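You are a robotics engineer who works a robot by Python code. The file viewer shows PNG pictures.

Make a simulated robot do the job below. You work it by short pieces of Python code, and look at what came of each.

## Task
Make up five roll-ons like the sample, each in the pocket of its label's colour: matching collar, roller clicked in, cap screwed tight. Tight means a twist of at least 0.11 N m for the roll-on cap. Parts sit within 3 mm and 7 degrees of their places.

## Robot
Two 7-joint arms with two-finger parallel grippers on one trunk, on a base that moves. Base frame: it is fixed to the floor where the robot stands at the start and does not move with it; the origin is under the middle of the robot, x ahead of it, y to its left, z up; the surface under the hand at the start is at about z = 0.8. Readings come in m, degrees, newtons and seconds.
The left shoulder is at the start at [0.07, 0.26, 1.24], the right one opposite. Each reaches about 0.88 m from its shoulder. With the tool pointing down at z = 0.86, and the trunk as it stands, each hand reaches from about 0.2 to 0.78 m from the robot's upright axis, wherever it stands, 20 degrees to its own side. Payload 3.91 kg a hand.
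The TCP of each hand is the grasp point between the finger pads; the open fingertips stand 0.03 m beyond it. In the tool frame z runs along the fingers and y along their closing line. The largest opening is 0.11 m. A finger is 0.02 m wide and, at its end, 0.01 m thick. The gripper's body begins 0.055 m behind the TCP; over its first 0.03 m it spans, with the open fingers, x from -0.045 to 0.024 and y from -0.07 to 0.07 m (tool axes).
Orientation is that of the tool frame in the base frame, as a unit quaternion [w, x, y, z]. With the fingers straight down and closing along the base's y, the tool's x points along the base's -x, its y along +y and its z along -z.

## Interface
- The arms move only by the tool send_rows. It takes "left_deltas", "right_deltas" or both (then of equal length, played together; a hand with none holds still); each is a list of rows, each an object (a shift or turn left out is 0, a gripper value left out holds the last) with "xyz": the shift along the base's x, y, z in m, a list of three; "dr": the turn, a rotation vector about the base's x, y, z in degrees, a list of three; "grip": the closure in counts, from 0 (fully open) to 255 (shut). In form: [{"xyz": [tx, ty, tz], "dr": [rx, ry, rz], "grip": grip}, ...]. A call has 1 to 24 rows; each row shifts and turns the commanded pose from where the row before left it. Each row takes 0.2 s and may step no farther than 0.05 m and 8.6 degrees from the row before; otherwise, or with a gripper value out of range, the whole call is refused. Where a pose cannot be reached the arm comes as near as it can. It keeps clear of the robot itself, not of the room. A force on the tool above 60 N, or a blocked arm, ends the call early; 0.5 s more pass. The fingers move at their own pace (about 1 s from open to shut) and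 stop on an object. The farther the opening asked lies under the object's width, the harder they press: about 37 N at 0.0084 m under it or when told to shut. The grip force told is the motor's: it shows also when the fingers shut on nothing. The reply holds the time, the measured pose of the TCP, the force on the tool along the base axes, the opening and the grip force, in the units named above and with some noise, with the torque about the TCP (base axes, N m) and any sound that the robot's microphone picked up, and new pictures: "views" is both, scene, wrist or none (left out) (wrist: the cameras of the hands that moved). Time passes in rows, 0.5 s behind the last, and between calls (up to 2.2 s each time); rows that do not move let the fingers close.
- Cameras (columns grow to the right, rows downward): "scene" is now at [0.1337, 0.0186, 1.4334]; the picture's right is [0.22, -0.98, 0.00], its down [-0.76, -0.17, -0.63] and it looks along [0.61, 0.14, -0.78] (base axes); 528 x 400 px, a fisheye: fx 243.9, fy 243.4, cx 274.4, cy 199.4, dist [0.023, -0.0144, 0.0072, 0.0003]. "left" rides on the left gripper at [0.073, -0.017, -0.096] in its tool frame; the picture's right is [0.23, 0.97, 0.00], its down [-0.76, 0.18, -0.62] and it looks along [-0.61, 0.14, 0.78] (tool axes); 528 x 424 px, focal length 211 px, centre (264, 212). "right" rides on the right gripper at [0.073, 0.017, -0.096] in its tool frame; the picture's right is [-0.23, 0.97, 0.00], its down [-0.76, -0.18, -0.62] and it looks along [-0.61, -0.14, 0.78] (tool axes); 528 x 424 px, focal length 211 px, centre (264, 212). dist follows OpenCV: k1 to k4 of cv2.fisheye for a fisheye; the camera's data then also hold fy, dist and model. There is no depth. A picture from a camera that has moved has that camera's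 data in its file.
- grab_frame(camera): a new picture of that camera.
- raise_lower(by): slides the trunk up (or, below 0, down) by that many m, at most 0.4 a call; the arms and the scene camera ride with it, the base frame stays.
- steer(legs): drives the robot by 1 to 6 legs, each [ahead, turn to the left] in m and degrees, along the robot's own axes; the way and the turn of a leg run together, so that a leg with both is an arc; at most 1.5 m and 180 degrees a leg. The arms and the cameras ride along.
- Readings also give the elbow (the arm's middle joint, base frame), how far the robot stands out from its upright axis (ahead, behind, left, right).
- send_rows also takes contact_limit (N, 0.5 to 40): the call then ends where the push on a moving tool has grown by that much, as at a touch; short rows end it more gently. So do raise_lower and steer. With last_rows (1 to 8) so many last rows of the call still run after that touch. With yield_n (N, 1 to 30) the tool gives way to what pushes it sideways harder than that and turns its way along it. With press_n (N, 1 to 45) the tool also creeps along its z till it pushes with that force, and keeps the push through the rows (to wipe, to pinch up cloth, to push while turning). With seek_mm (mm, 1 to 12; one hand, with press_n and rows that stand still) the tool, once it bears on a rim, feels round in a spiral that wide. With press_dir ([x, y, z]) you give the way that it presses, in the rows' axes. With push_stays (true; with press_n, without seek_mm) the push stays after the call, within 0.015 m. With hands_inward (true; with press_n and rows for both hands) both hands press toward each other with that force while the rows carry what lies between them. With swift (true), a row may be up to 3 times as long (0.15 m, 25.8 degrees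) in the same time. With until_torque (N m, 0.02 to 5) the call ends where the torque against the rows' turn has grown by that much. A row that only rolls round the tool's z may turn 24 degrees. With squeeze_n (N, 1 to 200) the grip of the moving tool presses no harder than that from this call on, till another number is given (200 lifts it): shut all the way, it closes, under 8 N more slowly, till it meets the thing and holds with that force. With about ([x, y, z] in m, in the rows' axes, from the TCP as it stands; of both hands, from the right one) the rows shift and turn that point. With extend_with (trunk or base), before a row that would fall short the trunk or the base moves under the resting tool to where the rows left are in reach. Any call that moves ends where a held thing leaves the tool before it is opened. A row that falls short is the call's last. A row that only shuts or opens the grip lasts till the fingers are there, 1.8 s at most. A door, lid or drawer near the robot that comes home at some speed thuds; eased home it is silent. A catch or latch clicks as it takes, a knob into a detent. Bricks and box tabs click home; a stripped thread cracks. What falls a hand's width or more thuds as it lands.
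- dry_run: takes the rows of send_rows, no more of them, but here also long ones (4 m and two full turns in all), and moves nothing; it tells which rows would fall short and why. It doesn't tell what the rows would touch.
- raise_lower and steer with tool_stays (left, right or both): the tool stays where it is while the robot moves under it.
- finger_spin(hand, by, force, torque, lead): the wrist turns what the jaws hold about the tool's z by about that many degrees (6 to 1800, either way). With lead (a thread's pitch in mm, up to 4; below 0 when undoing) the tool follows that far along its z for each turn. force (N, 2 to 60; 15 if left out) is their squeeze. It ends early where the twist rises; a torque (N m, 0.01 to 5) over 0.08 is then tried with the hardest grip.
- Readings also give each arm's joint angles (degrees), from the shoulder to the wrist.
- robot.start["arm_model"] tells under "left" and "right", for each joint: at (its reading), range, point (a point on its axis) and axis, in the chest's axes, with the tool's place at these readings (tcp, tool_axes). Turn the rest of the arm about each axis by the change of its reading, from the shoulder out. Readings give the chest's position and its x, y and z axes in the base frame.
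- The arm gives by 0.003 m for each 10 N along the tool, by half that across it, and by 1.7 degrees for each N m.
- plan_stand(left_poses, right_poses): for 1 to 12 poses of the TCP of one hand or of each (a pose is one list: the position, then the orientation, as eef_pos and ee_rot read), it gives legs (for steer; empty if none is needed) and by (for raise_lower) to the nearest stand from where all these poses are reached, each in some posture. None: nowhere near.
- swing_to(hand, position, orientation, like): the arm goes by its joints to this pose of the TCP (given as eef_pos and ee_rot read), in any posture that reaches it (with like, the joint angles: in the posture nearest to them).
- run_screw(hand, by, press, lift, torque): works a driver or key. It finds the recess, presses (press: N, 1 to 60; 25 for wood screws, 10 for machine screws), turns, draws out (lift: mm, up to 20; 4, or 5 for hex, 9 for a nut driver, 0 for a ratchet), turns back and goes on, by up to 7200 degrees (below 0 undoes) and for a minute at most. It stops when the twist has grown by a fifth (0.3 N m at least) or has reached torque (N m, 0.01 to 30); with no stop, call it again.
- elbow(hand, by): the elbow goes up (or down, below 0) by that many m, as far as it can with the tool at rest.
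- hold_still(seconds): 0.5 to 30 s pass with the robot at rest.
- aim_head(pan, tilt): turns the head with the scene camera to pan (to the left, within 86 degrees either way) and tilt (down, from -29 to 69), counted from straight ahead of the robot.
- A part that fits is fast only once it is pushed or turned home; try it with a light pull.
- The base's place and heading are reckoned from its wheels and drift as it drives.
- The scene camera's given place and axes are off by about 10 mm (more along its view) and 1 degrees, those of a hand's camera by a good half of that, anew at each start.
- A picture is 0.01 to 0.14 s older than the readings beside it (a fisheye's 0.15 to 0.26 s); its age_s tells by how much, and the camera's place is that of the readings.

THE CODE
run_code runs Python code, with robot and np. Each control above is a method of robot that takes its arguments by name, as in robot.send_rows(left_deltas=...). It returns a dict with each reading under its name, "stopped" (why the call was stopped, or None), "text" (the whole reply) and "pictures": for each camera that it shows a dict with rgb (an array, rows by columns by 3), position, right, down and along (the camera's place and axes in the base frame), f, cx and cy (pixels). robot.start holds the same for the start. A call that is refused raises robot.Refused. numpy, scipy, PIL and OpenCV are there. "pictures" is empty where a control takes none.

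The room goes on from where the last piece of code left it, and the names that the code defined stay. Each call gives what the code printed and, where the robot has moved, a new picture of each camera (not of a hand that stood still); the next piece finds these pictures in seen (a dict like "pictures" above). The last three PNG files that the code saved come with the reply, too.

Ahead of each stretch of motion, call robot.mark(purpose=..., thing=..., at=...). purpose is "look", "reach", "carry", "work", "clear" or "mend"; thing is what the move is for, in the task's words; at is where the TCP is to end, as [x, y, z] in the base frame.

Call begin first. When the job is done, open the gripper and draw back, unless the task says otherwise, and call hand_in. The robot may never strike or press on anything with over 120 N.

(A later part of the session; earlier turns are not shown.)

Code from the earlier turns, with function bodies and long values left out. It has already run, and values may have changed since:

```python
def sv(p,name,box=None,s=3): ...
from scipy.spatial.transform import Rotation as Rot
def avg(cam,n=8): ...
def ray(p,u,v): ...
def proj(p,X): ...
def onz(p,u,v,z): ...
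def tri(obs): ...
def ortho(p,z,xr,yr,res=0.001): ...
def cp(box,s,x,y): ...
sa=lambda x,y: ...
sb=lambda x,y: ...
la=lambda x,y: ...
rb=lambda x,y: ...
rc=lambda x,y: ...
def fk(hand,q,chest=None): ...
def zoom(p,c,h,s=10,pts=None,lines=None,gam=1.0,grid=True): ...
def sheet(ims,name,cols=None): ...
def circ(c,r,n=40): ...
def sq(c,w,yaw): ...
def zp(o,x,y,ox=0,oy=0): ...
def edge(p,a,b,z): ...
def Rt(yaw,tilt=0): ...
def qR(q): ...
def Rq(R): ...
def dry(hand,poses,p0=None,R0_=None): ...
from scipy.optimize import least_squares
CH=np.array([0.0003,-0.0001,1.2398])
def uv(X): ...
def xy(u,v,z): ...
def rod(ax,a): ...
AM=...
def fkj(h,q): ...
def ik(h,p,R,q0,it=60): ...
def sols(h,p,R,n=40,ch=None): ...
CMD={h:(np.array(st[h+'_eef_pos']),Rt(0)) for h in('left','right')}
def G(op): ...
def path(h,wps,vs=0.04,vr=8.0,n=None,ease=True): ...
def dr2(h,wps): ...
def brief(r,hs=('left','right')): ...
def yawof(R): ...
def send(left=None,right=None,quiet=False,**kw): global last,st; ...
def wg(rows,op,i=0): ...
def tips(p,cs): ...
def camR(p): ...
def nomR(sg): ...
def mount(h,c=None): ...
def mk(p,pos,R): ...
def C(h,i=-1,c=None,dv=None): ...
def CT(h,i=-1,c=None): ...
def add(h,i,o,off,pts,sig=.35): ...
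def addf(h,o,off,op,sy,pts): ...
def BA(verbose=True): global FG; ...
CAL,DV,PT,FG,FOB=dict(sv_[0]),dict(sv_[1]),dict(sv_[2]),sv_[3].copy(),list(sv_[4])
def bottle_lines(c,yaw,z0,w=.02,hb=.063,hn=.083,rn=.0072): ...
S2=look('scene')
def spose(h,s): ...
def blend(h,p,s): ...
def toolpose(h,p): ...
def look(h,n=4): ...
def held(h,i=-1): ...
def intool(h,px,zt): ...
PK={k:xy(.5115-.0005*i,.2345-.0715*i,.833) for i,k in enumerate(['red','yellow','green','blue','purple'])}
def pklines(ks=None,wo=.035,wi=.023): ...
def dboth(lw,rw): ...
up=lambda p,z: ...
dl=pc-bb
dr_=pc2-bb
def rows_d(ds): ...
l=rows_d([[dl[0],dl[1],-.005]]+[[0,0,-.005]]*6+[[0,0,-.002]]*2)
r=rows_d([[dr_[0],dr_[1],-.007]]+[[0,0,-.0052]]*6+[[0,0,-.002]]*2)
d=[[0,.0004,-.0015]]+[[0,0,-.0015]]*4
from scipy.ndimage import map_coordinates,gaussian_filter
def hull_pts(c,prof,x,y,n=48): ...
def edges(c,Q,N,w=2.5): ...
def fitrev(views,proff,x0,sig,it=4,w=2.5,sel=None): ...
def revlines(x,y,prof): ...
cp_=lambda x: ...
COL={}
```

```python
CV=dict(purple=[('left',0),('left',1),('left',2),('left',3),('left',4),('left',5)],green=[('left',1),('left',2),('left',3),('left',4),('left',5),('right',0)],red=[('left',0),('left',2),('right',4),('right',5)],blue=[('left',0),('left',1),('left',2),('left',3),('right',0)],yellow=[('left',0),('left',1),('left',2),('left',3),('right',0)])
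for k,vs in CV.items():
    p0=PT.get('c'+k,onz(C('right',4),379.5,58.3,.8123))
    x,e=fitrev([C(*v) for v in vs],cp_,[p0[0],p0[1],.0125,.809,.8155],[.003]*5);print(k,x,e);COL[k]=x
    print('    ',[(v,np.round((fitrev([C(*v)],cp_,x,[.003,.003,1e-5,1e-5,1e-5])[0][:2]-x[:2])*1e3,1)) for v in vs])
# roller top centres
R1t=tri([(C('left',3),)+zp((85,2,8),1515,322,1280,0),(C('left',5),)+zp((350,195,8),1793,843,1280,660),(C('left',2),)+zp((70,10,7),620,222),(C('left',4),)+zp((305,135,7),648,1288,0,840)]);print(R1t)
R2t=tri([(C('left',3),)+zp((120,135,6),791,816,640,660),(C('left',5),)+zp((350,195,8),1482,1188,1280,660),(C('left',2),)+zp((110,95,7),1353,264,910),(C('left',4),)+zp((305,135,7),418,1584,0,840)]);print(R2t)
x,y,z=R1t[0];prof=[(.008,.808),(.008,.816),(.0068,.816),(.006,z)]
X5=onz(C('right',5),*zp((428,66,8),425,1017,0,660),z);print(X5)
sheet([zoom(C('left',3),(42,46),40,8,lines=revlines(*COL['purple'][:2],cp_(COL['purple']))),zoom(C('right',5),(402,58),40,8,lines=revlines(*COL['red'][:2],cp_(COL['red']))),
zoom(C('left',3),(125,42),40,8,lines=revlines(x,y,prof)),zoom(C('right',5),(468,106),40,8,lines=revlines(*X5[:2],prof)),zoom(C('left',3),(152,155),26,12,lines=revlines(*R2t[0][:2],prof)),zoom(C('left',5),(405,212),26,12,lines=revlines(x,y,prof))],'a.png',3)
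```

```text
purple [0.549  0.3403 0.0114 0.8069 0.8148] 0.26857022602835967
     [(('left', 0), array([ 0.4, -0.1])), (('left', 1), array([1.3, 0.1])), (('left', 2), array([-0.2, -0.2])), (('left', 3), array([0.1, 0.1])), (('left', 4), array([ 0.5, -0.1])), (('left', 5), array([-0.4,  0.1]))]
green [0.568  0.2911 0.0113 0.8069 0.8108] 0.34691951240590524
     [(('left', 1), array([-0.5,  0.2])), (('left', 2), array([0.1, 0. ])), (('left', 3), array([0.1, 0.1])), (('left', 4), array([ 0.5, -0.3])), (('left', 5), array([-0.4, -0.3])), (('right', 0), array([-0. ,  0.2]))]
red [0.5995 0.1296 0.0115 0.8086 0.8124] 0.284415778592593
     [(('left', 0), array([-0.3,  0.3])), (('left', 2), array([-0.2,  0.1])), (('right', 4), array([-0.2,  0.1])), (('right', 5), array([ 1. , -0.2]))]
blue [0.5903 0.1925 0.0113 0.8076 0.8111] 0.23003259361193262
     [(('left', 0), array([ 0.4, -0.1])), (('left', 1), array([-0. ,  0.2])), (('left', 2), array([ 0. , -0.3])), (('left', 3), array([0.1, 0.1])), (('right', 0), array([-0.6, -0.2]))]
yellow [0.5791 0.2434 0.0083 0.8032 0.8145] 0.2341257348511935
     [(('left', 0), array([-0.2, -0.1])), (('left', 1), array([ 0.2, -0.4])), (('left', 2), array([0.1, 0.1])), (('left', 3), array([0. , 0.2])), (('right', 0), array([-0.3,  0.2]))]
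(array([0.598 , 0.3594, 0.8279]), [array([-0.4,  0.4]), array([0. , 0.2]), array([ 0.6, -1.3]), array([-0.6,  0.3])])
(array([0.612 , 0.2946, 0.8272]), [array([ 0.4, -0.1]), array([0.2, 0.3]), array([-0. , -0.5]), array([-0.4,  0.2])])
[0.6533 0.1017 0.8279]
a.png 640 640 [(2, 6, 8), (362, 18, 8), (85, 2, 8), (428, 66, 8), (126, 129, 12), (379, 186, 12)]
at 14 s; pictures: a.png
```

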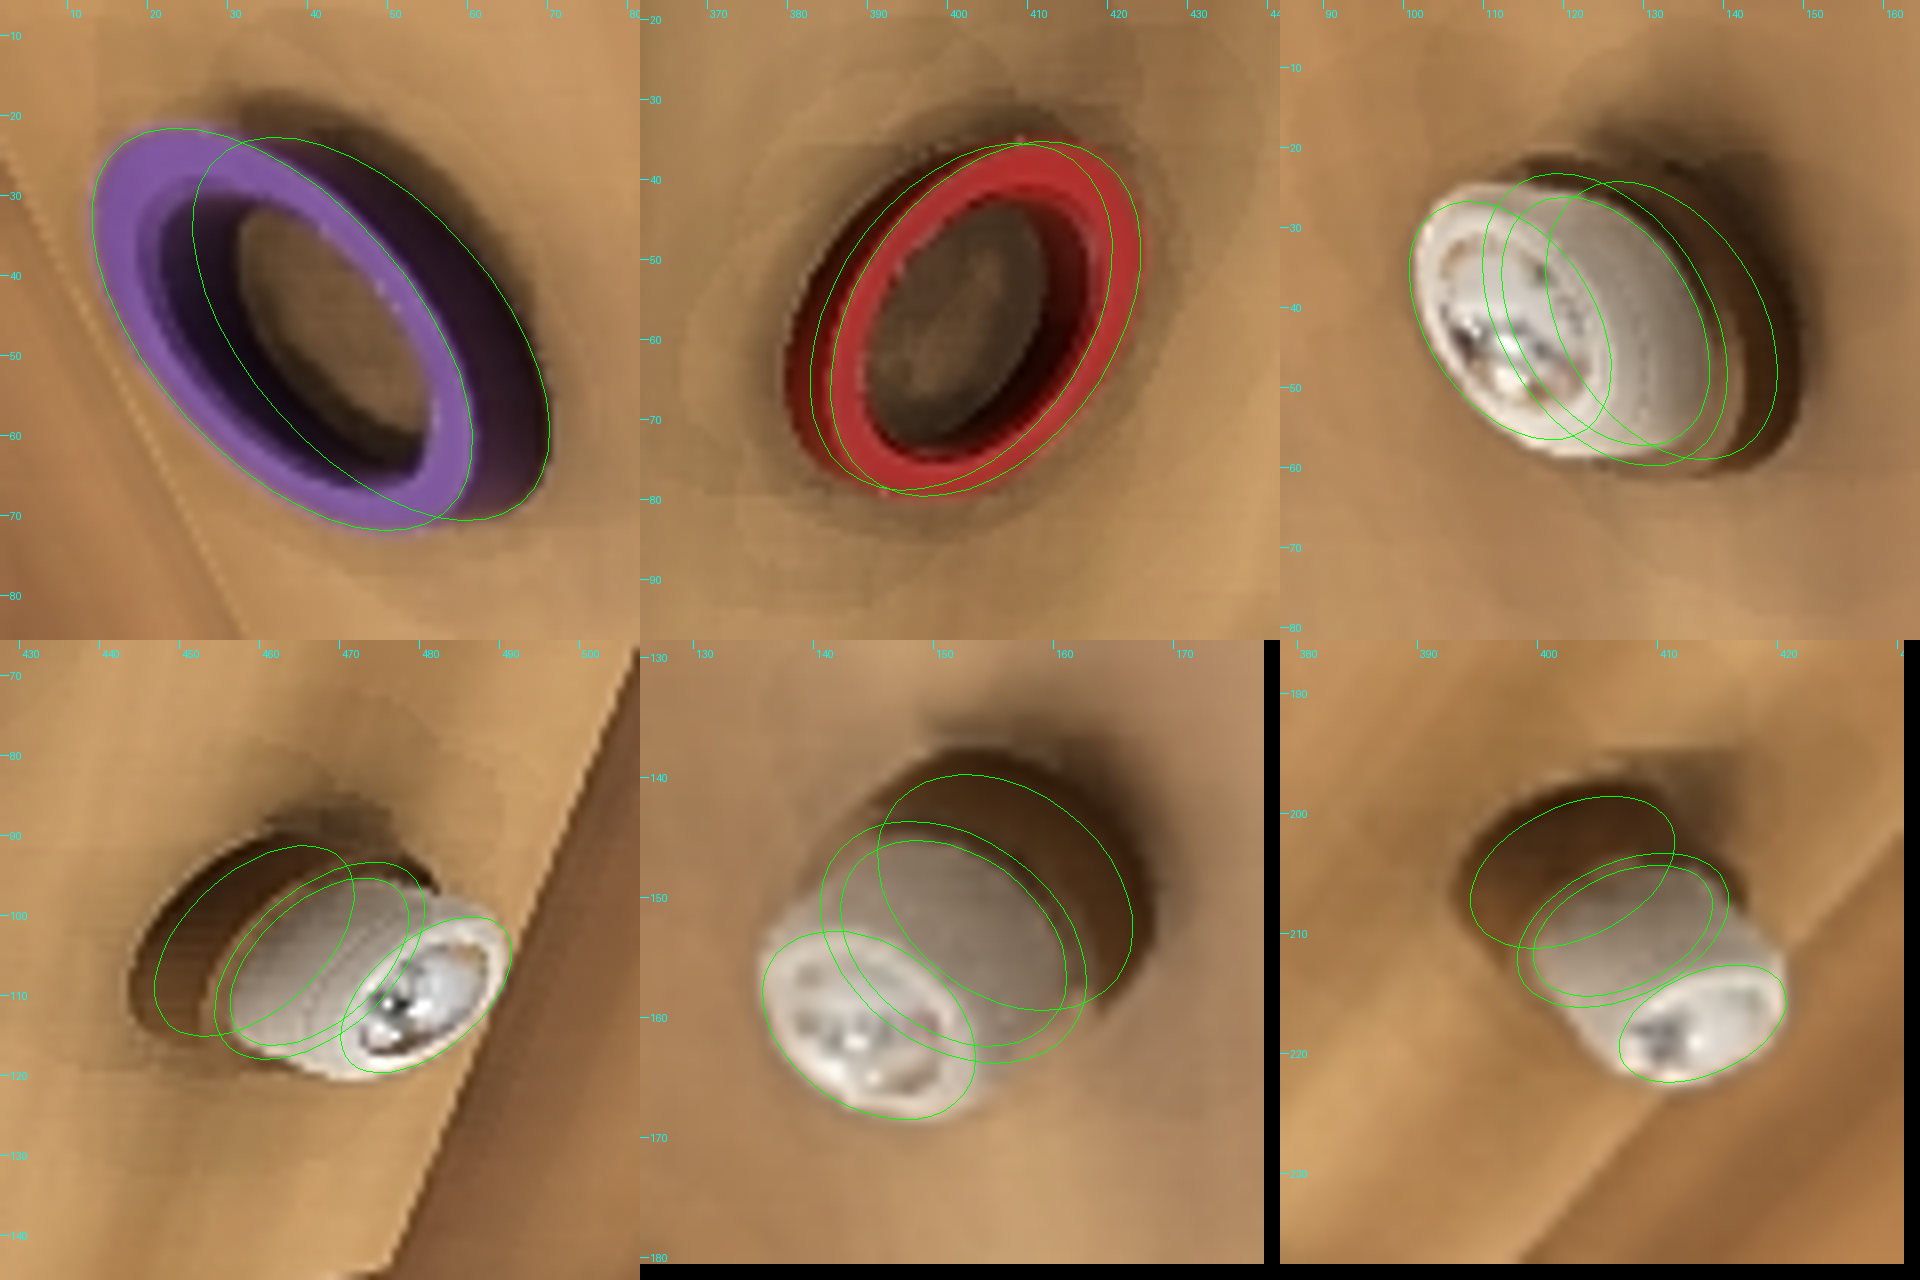

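```python
robot.mark(purpose='clear',thing='red bottle and purple bottle',at=[.449,.340,.94])
l=[{'grip':G(.04)}]+path('left',[(up(CMD['left'][0],.94),-77.6)],vs=.035)
r=[{'grip':G(.04)}]+path('right',[(up(CMD['right'][0],.94),-77.6)],vs=.035)
send(l,r)
look('left');look('right')
sheet([zoom(C('left'),(260,160),(32,45),12,gam=.6,lines=bottle_lines(PK['red'],12.4,.812,.02,.062,.0825)),zoom(C('right'),(264,160),(32,45),12,gam=.6,lines=bottle_lines(PK['purple'],12.4,.812,.02,.062,.0825))],'a.png')
```

```text
t=15.3 stopped=None
 left: p=[0.4471, 0.3422, 0.9398] yaw=-77.7 F=[0.2, -0.5, -0.2] T=[0.0, 0.02, 0.0] op=0.0402 gf=0.1 q=[103.2, -23.7, 118.3, 118.0, 64.2, 0.5, 101.1]
 right: p=[0.511, 0.0581, 0.9366] yaw=-77.5 F=[-0.1, -0.1, 0.6] T=[-0.03, 0.01, 0.02] op=0.04 gf=0.0 q=[96.7, -11.6, -110.8, 74.0, -70.7, 12.3, -106.0]
 left joints allow a turn about the tool's z of: [270.0, -70.0]
 right joints allow a turn about the tool's z of: [280.0, -90.0]
left view 6 T [0.4478 0.3431 0.9401] cmd [0.4487 0.3397 0.94  ] yaw -77.6 [-0.0035  0.001 ]
right view 6 T [0.5098 0.0572 0.9375] cmd [0.5099 0.0582 0.94  ] yaw -77.5 [-0.0008 -0.0053]
a.png 768 1080 [(228, 115, 12), (232, 115, 12)]
at 15 s; pictures: scene, right, left, a.png
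```

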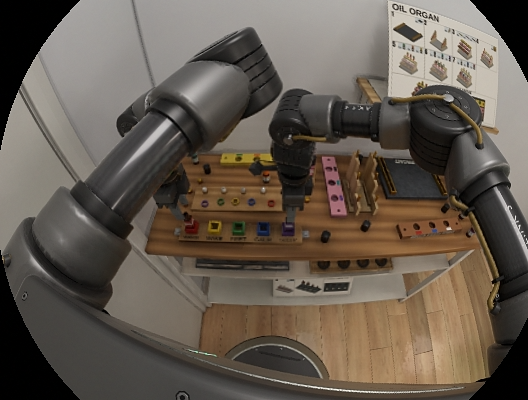

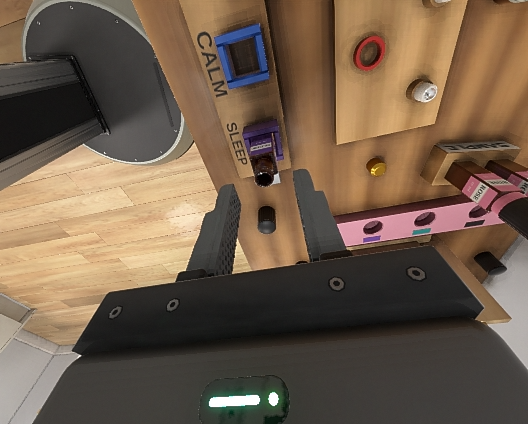

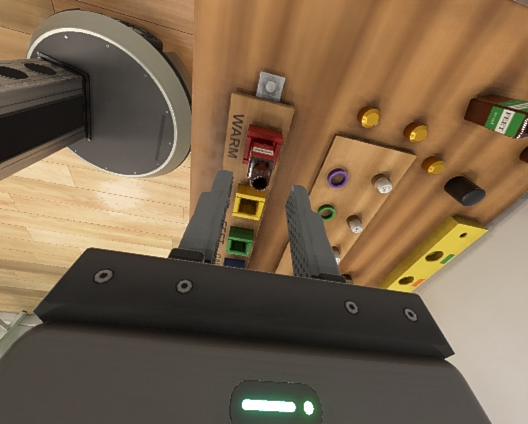

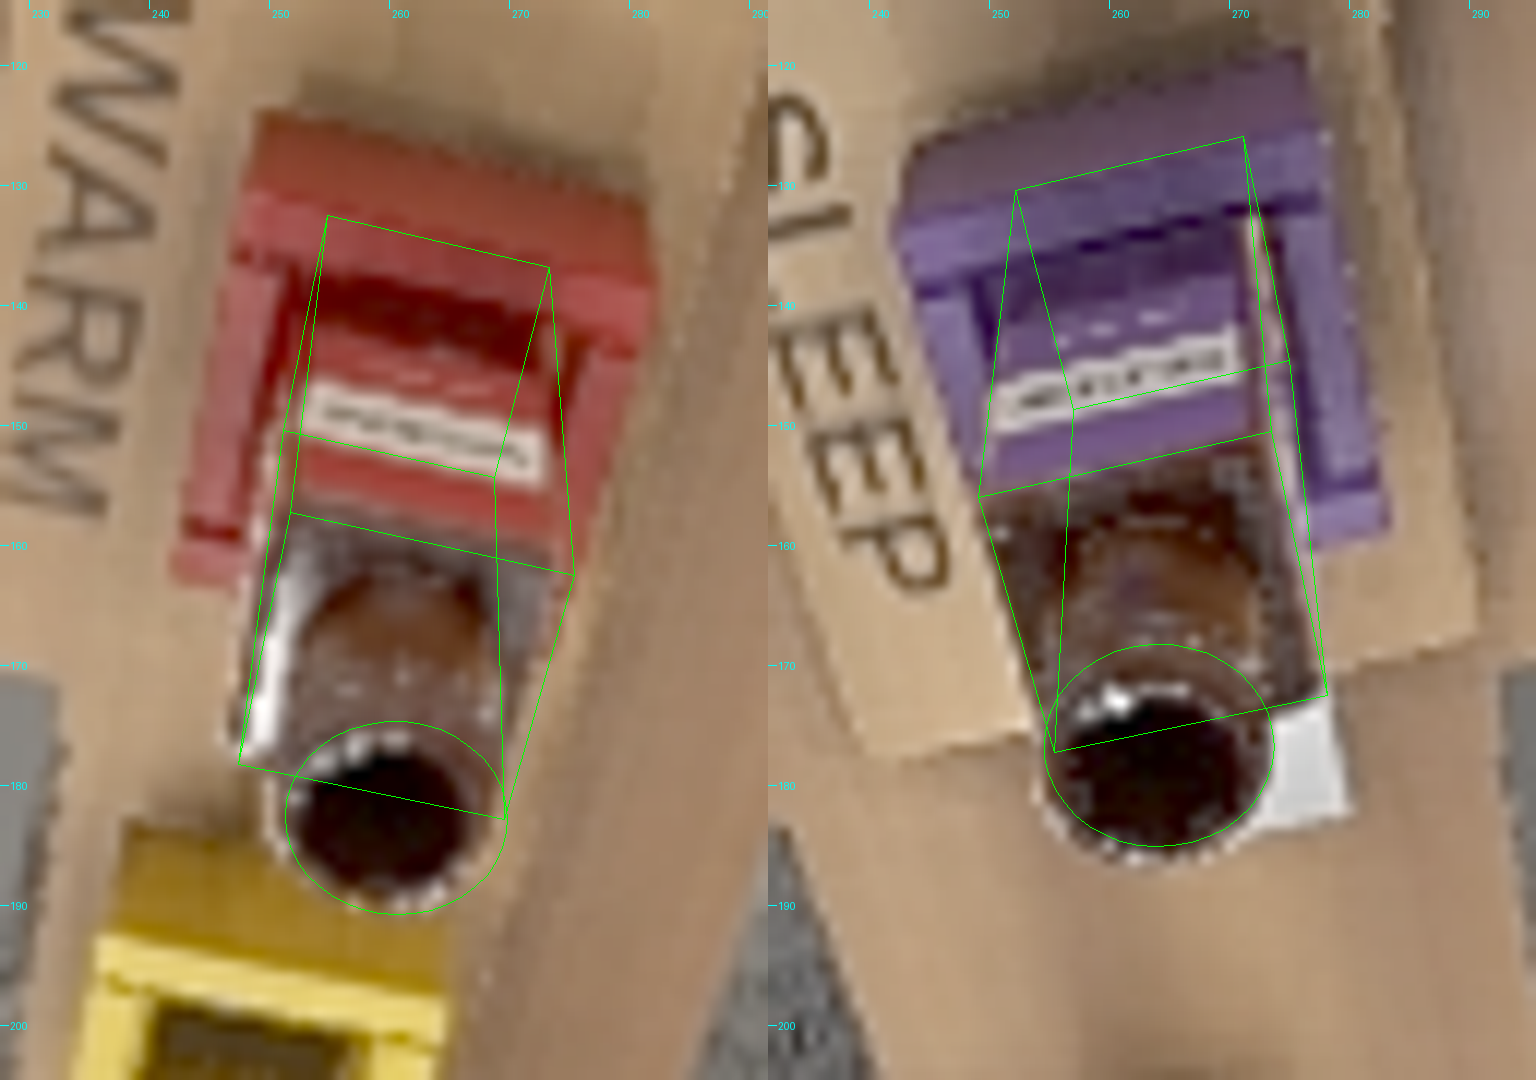

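```python
ZN=.8945
NK={'red':onz(C('left'),*zp((228,115,12),378,812),ZN),'purple':onz(C('right'),*zp((232,115,12),1152,768,768),ZN)};print(NK,PK['red'],PK['purple'])
capf=lambda x:[(x[2],x[3]),(x[2],x[4])]
xC=fitrev([C('right',i) for i in(0,1,2,3)],capf,[.575,-.1765,.011,.8,.83],[.005,.005,.003,.001,.005],it=6,w=4);print('capC',xC)
xB=fitrev([C('right',i) for i in(0,1,6)],capf,[.5115,-.053,.011,.8,.83],[.005,.005,.003,.001,.005],it=6,w=4);print('capB',xB)
xA=fitrev([C('left',i) for i in(0,1,2,3,4,5,6)],capf,[.700,.397,.011,.8,.83],[.005,.005,.003,.001,.005],it=6,w=4);print('capA',xA)
sheet([zoom(C(*v),[x[0],x[1],.815],40,6,gam=.6,lines=revlines(*x[:2],capf(x))) for v,x in[(('right',3),xC[0]),(('right',1),xC[0]),(('right',6),xB[0]),(('right',1),xB[0]),(('left',3),xA[0]),(('left',5),xA[0])]],'a.png',3)
cr=np.array([.5993,.1298,0])
print(dboth([([.50,.27,.95],-77.6),([.59,.14,.90],-77.6),(up(cr,.87),-77.6),(up(cr,.8385),-77.6)],[([.53,-.05,.95],-70),([.575,-.1765,.93],-50),([.575,-.1765,.90],-50),([.575,-.1765,.90],-50)]))
```

```text
{'red': array([0.448 , 0.3399, 0.8945]), 'purple': array([0.5086, 0.0577, 0.8945])} [0.4493 0.3398 0.833 ] [0.5091 0.0591 0.833 ]
capC (array([ 0.5739, -0.175 ,  0.0124,  0.8   ,  0.8302]), np.float64(0.18466607309479674))
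capB (array([ 0.5113, -0.0527,  0.0123,  0.7996,  0.8303]), np.float64(0.1368478933767029))
capA (array([0.698 , 0.3948, 0.0124, 0.7991, 0.8295]), np.float64(0.20509580797013477))
a.png 480 480 [(236, 53, 6), (226, 127, 6), (227, 179, 6), (255, 28, 6), (275, -2, 6), (465, 178, 6)]
left hand would fall short: row 2, 3, 4 (row 2: the arm would meet the robot's body; short by 0.162 m and 0.0 degrees; another posture of the arm reaches the last pose; with extend_with the robot looks for a place from which the rows are in reach)
at 15 s; pictures: scene, a.png
```

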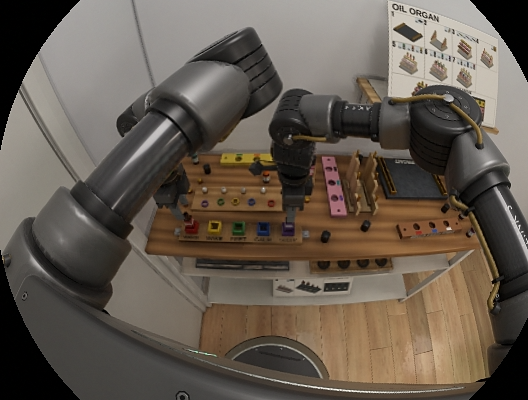

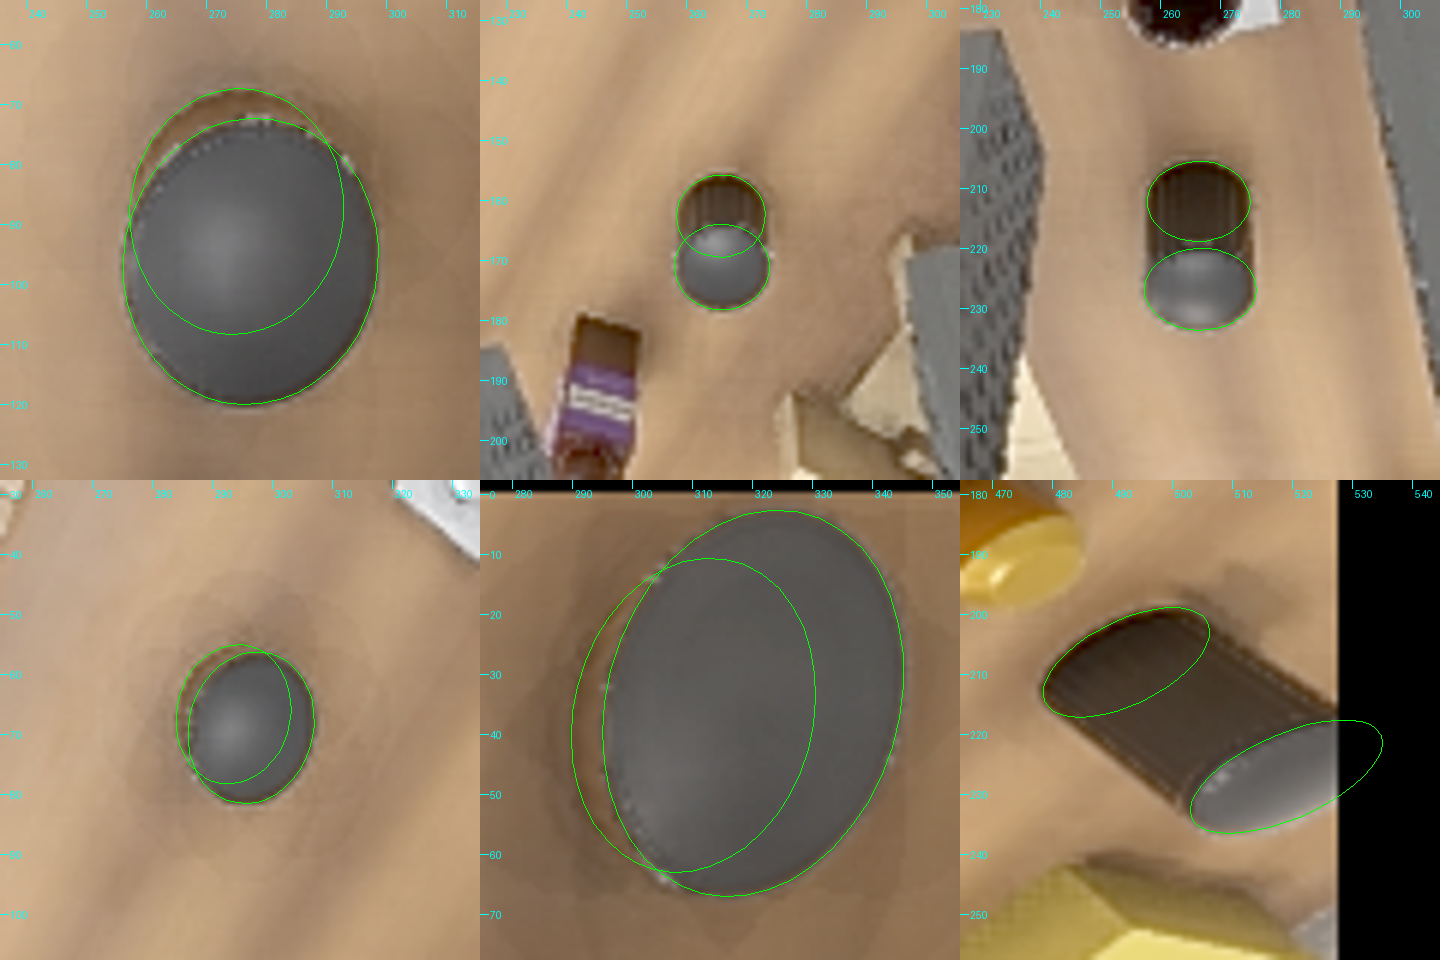

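```python
CAP={'A':xA[0][:2],'B':xB[0][:2],'C':xC[0][:2]}
robot.mark(purpose='reach',thing='cap for the purple roll-on',at=[.574,-.175,.90])
send(right=wg(path('right',[([.525,-.02,.95],-72),(up(CAP['C'],.93),-50)]),.045))
for w in[[([.50,.27,.95],-77.6),([.59,.14,.90],-77.6),(up(cr,.87),-77.6),(up(cr,.8385),-77.6)],
         [([.56,.30,.94],-77.6),([.60,.2,.90],-77.6),(up(cr,.87),-77.6),(up(cr,.8385),-77.6)],
         [([.55,.34,.9],-77.6),([.55,.34,.8385],-77.6),([.55,.34,.93],-77.6),([.5086,.058,.94],-77.6),([.5086,.058,.90],-77.6)],
         [([.48,.2,.94],-77.6),([.48,.2,.88],-77.6)]]:
    print(dr2('left',w))
q=last['left_joint angles']
for p in([.6,.13,.84],[.5086,.058,.91],[.48,.2,.9]):
    print(p)
    for q,e in sols('left',p,Rt(-77.6),60)[::3]: print('  ',np.round(q),np.round(e,2),round(uv(e)[1],2))
```

```text
t=17.3 stopped=None
 right: p=[0.5728, -0.175, 0.9269] yaw=-50.0 F=[-0.3, 0.1, 0.1] T=[-0.02, 0.01, 0.0] op=0.0449 gf=0.1 q=[100.4, 16.9, -121.2, 86.6, -62.4, 11.3, -150.3]
 right joints allow a turn about the tool's z of: [330.0, -30.0]
left hand would fall short: row 2, 3, 4 (row 2: the arm would meet the robot's body; short by 0.166 m and 0.0 degrees; another posture of the arm reaches the last pose; with extend_with the robot looks for a place from which the rows are in reach)
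left hand would fall short: row 3, 4 (row 3: joint 2, 3 at its end (1 is at the shoulder); short by 0.066 m and 0.0 degrees; another posture of the arm reaches the last pose; with extend_with the robot looks for a place from which the rows are in reach)
left hand would fall short: row 4, 5 (row 4: the arm would meet the robot's body; short by 0.202 m and 0.0 degrees; another posture of the arm reaches the last pose; with extend_with the robot looks for a place from which the rows are in reach)
left hand would fall short: row 1, 2 (row 1: the arm would meet the robot's body; short by 0.083 m and 0.0 degrees; another posture of the arm reaches the last pose; with extend_with the robot looks for a place from which the rows are in reach)
[0.6, 0.13, 0.84]
   [  98.   -0. -147.   72.  -36.   22.   92.] [0.45 0.24 1.26] 0.14
   [  96.    1. -143.   71.  -40.   21.   90.] [0.45 0.25 1.26] 0.14
   [  81.    9. -103.   61.  -73.   -1.   65.] [0.44 0.29 1.17] 0.19
   [ 77.   9. -93.  58. -79.  -8.  61.] [0.44 0.29 1.15] 0.19
   [  38.   -4.  -27.   72.   38. -112.  -89.] [0.32 0.22 0.96] 0.14
   [  35.  -11.   -2.   74.  -22. -111.  -49.] [0.31 0.19 0.95] 0.12
   [  39.  -15.   13.   68.  -55. -114.  -27.] [0.32 0.17 0.97] 0.1
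[0.5086, 0.058, 0.91]
   [ 112.   -7. -145.   96.  -32.   16.  113.] [0.43 0.2  1.36] 0.1
   [ 103.    2. -126.   94.  -53.   11.  104.] [0.44 0.25 1.31] 0.14
   [  94.    6. -110.   91.  -70.    3.   97.] [0.45 0.27 1.25] 0.17
   [  88.    8. -100.   89.  -79.   -2.   94.] [0.45 0.28 1.22] 0.18
   [ 85.   8. -95.  88. -84.  -5.  93.] [0.45 0.28 1.2 ] 0.18
[0.48, 0.2, 0.9]
   [ 112.   14. -147.  111.  -36.    4.  101.] [0.42 0.33 1.35] 0.23
   [  93.   28. -111.  108.  -70.   -3.   92.] [0.42 0.41 1.25] 0.31
   [ 85.  30. -98. 107. -81.  -7.  90.] [0.41 0.42 1.21] 0.32
   [ 83.  30. -95. 107. -84.  -8.  89.] [0.41 0.42 1.2 ] 0.32
at 17 s; pictures: scene, right
```

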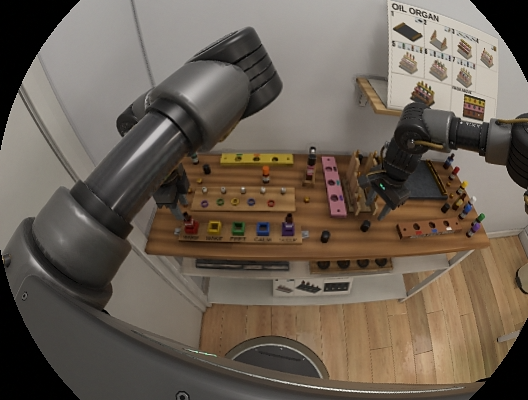

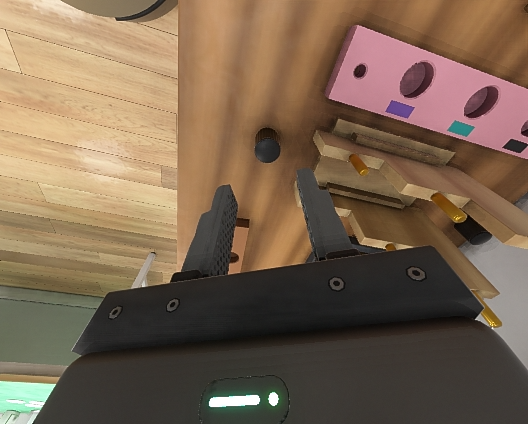

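```python
look('right')
def rel(p,bx,by,hd):
    c,s=np.cos(np.radians(hd)),np.sin(np.radians(hd));d=np.array(p[:2])-[bx,by];return np.array([c*d[0]+s*d[1],-s*d[0]+c*d[1],p[2]])
ROL=[xy(.6615,.2215-.0662*i,.828) for i in range(5)]
for i in range(5):print(ROL[i])
TG=dict(redp=up(PK['red'],.9),yelp=up(PK['yellow'],.9),grp=up(PK['green'],.9),blp=up(PK['blue'],.9),pup=up(PK['purple'],.9),redc=up(cr,.84),puc=up(COL['purple'],.84),r1=up(ROL[0],.85),r5=up(ROL[4],.85),capA=up(CAP['A'],.84),capB=up(CAP['B'],.84),grb=np.array([.632,.465,.87]))
def famok(h,p,sgn,ch=None):
    best=None
    for j3 in(100,120,140):
        q0=[100,-10*sgn*(1 if h=='left' else -1),j3*sgn,90,60*sgn,10,0]
        for j7 in(-100,0,100):
            q0[6]=j7;rg=AM[h]['rg'].copy();AM[h]['rg'][6]=[-999,999]
            q,pts=ik(h,p-(CH if ch is None else ch),Rt(0),q0,60);AM[h]['rg'][:]=rg
            if q is not None and q[2]*sgn>60: return q
    return None
for hd,fw in[(-15,0),(-22,0),(-30,0),(-38,0),(-22,.08),(-30,-.05)]:
    bx,by=fw*np.cos(np.radians(hd)),fw*np.sin(np.radians(hd));s=''
    for k,p in TG.items():
        a=rel(p,bx,by,hd);t=dr2('left',[([.47,.42,.95],-85),(a+[0,0,.05],-95),(a,-95)])
        s+=f" {k}:{'ok' if t.startswith('every') else t.split('short by')[1][:6]}"
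    print(hd,fw,s)
```

```text
right view 7 T [ 0.5715 -0.1762  0.9271] cmd [ 0.5739 -0.175   0.93  ] yaw -49.9 [ 0.0036 -0.0009]
[0.5979 0.3594 0.828 ]
[0.6122 0.2948 0.828 ]
[0.6265 0.2302 0.828 ]
[0.6409 0.1655 0.828 ]
[0.6552 0.1009 0.828 ]
-15 0  redp:ok yelp:ok grp:ok blp: 0.03  pup: 0.091 redc:ok puc:ok r1:ok r5:ok capA:ok capB: 0.185 grb:ok
-22 0  redp:ok yelp:ok grp:ok blp:ok pup: 0.033 redc:ok puc:ok r1:ok r5:ok capA:ok capB: 0.13  grb:ok
-30 0  redp:ok yelp:ok grp:ok blp:ok pup:ok redc:ok puc:ok r1:ok r5:ok capA:ok capB: 0.054 grb:ok
-38 0  redp:ok yelp:ok grp:ok blp:ok pup:ok redc:ok puc:ok r1:ok r5:ok capA:ok capB:ok grb:ok
-22 0.08  redp:ok yelp: 0.03  grp: 0.021 blp:ok pup: 0.049 redc:ok puc:ok r1:ok r5:ok capA:ok capB: 0.155 grb:ok
-30 -0.05  redp:ok yelp:ok grp:ok blp:ok pup:ok redc:ok puc:ok r1:ok r5:ok capA:ok capB: 0.039 grb:ok
at 17 s; pictures: scene
```

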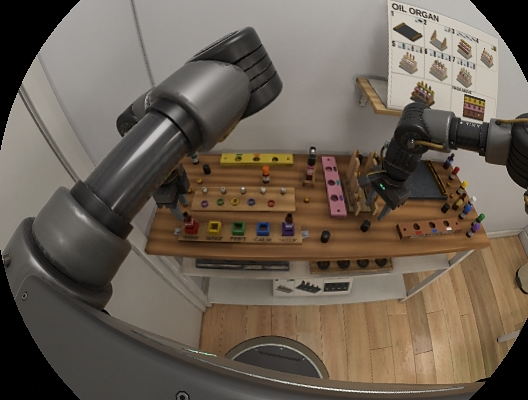

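```python
sheet([zoom(C('right',7),(420,215),(108,115),5,gam=.8),zoom(C('right',2),(420,100),(108,100),5,gam=.8),zoom(C('right',3),(420,110),(108,110),5,gam=.8),zoom(C('right',6),(480,265),(48,50),9,gam=.8)],'a.png',2)
```

```text
a.png 1080 1150 [(312, 100, 5), (312, 0, 5), (312, 0, 5), (432, 215, 9)]
at 17 s; pictures: none, as the robot has not moved
```

View /workdir/runs/start0/a.png

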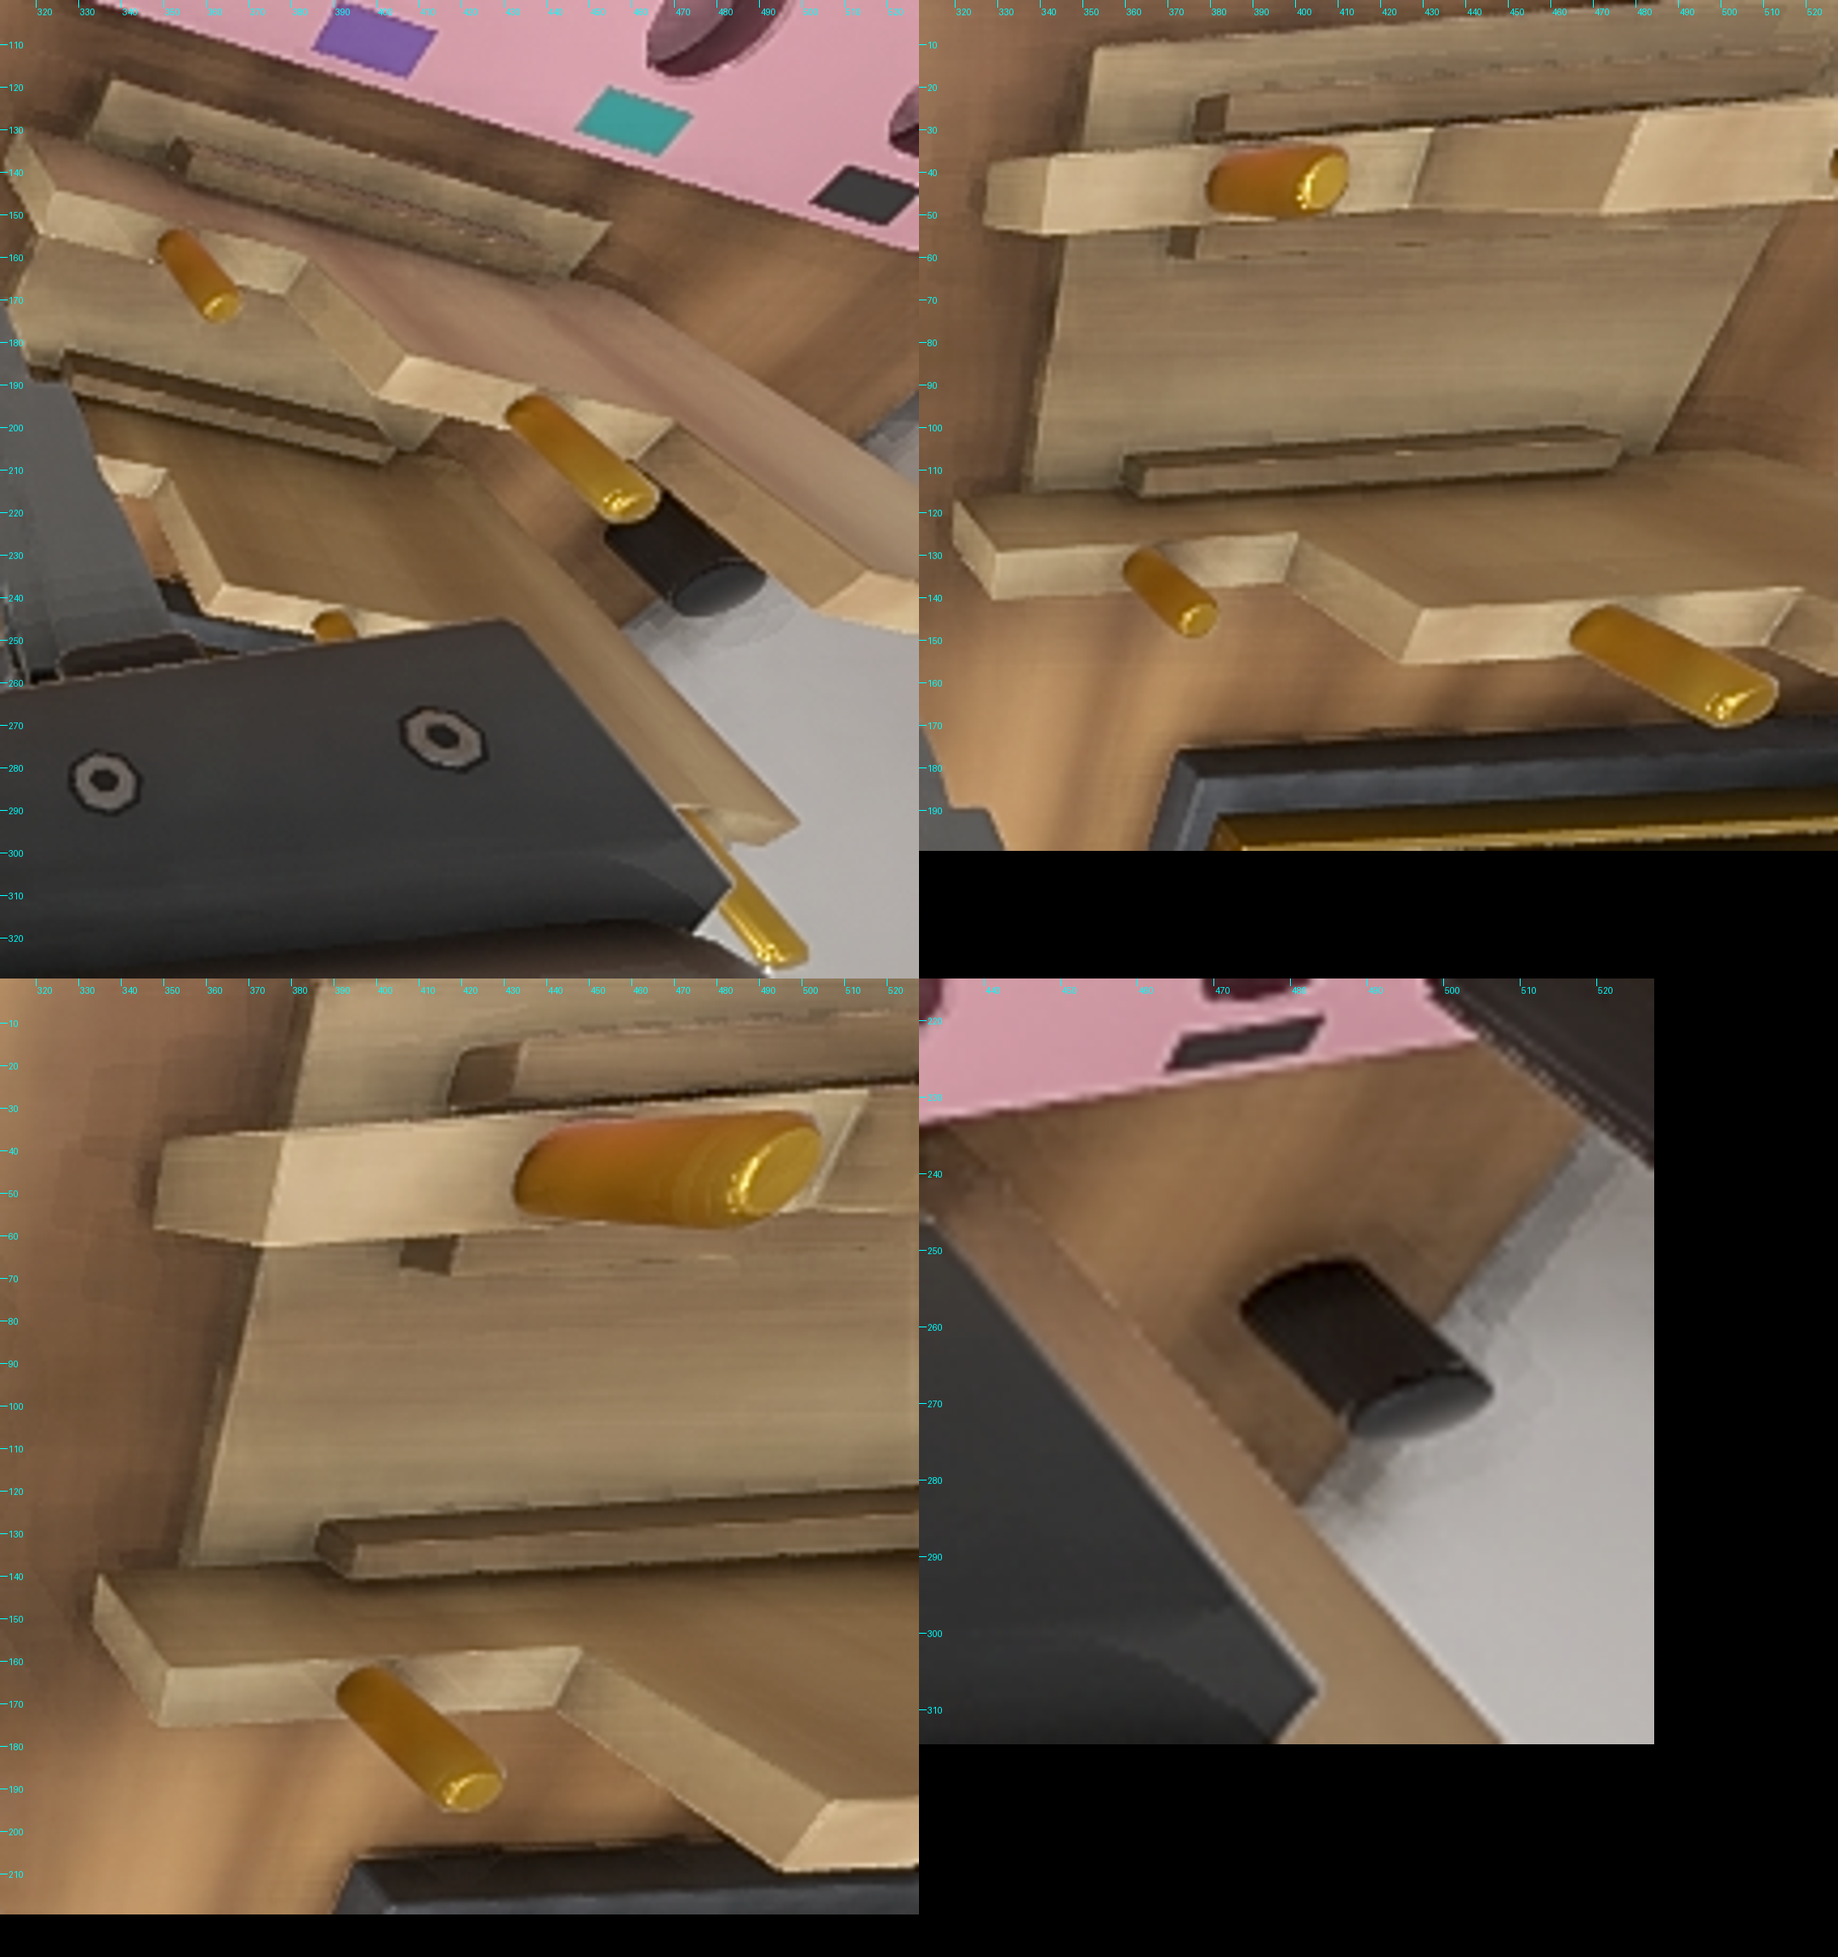

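```python
k=2160/1867
a7=lambda x,y:(C('right',7),)+zp((312,100,5),x*k,y*k);a2=lambda x,y:(C('right',2),)+zp((312,0,5),x*k,y*k,1080);a3=lambda x,y:(C('right',3),)+zp((312,0,5),x*k,y*k,0,1150);a6=lambda x,y:(C('right',6),)+zp((432,215,9),x*k,y*k,1080,1150)
for n,o in dict(pin11=[a7(227,311),a2(1345,181),a3(787,1189)],pin21=[a2(1217,628),a3(479,1819)],pin22=[a2(1768,712),(S2,)+cp((280,100),6,580,443)],pin12=[a7(638,510),(S2,)+cp((280,100),6,477,437)],front1=[a7(38,237),a2(1058,238),a3(270,1266)],capE=[a7(729,597),a6(1443,1424)],pin23=[a7(795,972),(S2,)+cp((280,100),6,577,305)],back2=[a7(811,836),(S2,)+cp((280,100),6,545,316)]).items():
    X,e=tri(o);print(n,X,uv(X),e)
X=tri([a7(729,597),a6(1443,1424)])[0]
xE=fitrev([C('right',i) for i in(4,6)],capf,[*onz(*a6(1443,1424),.83)[:2],.0124,.8,.83],[.005,.005,1e-4,1e-4,1e-4],it=6,w=4);print('capE',xE,uv(xE[0][:2]));CAP['E']=xE[0][:2]
```

```text
pin11 [ 0.6407 -0.1395  0.8754] [ 0.5953 -0.2748] [array([0.2, 0. ]), array([-0.6,  0.8]), array([ 0.7, -1.2])]
pin21 [ 0.6529 -0.1977  0.8759] [ 0.5946 -0.3344] [array([-0.3,  0.3]), array([ 0.5, -0.3])]
pin22 [ 0.743  -0.1937  0.8906] [ 0.6834 -0.3499] [array([0.5, 2. ]), array([-0.3,  0.3])]
pin12 [ 0.7344 -0.1337  0.8894] [ 0.6881 -0.2895] [array([-0.5,  0.9]), array([-0.2,  0.1])]
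front1 [ 0.6139 -0.1505  0.8481] [ 0.5668 -0.2798] [array([0.3, 0.1]), array([-0.2,  0.4]), array([-0.2, -0.5])]
capE [ 0.8849 -0.1553  0.8285] [ 0.8303 -0.3432] [array([0.2, 0.2]), array([-0.2, -0.1])]
pin23 [ 0.7974 -0.1823  0.9451] [ 0.739  -0.3505] [array([ 1.3, -0.4]), array([0.3, 0.1])]
back2 [ 0.8176 -0.1701  0.9181] [ 0.7614 -0.3431] [array([-1.1,  0.6]), array([-0.3, -0. ])]
capE (array([ 0.8845, -0.155 ,  0.0124,  0.8   ,  0.8301]), np.float64(0.28426432400547785)) [ 0.8299 -0.3428]
at 17 s; pictures: none, as the robot has not moved
```

```python
def meas(h,s=None):
    s=s or last;T2,R2=spose(h,s);T3,R3=np.array(s[h+'_eef_pos']),qR(s[h+'_ee_rot']).as_matrix()
    return .7*T2+.3*T3,Rot.from_matrix([R2,R3]).mean([.7,.3])
def corr(h,p):
    """commanded point that should bring the measured TCP to p"""
    return np.array(p)+CMD[h][0]-meas(h)[0]
robot.mark(purpose='reach',thing='cap for the purple roll-on',at=[.574,-.175,.838])
send(right=wg(path('right',[(up(CAP['C'],.875),-50)],vs=.03),.037))
print(meas('right')[0],CMD['right'][0])
send(right=path('right',[(corr('right',up(CAP['C'],.838)),-50)],vs=.02)+[{'grip':255}],squeeze_n=200)
look('right')
c=C('right');x,e=fitrev([c],capf,[*CAP['C'],.0124,.8,.83],[.003,.003,1e-5,1e-5,1e-5],sel=lambda c,Q,N:np.abs(N[:,1])>.6);print(x,e,c['R'].T@(up(x,.8)-c['T']))
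sheet([zoom(c,(264,190),45,10,gam=.6,lines=revlines(*x[:2],capf(x)))],'a.png')
```

```text
t=18.3 stopped=None
 right: p=[0.5721, -0.1785, 0.8728] yaw=-50.1 F=[-0.8, 0.1, -0.1] T=[0.0, -0.01, -0.01] op=0.0368 gf=0.1 q=[94.6, 15.8, -123.1, 82.6, -58.9, 8.0, -152.2]
 right joints allow a turn about the tool's z of: [330.0, -30.0]
[ 0.5718 -0.1783  0.8726] [ 0.5739 -0.175   0.875 ]
t=20.0 stopped=None
 right: p=[0.5744, -0.1722, 0.8399] yaw=-50.1 F=[-0.2, 0.0, -0.3] T=[-0.01, -0.01, -0.02] op=0.0 gf=28.6 q=[90.8, 14.0, -124.2, 78.4, -56.6, 6.9, -153.7]
 right joints allow a turn about the tool's z of: [340.0, -30.0]
right view 8 T [ 0.5739 -0.1731  0.8394] cmd [ 0.576  -0.1718  0.8404] yaw -50.0 [ 0.0055 -0.0018]
[ 0.5727 -0.1755  0.0124  0.8     0.83  ] 0.5088284038348923 [-0.0008 -0.0026  0.0394]
a.png 900 900 [(219, 145, 10)]
at 20 s; pictures: scene, right, a.png
```

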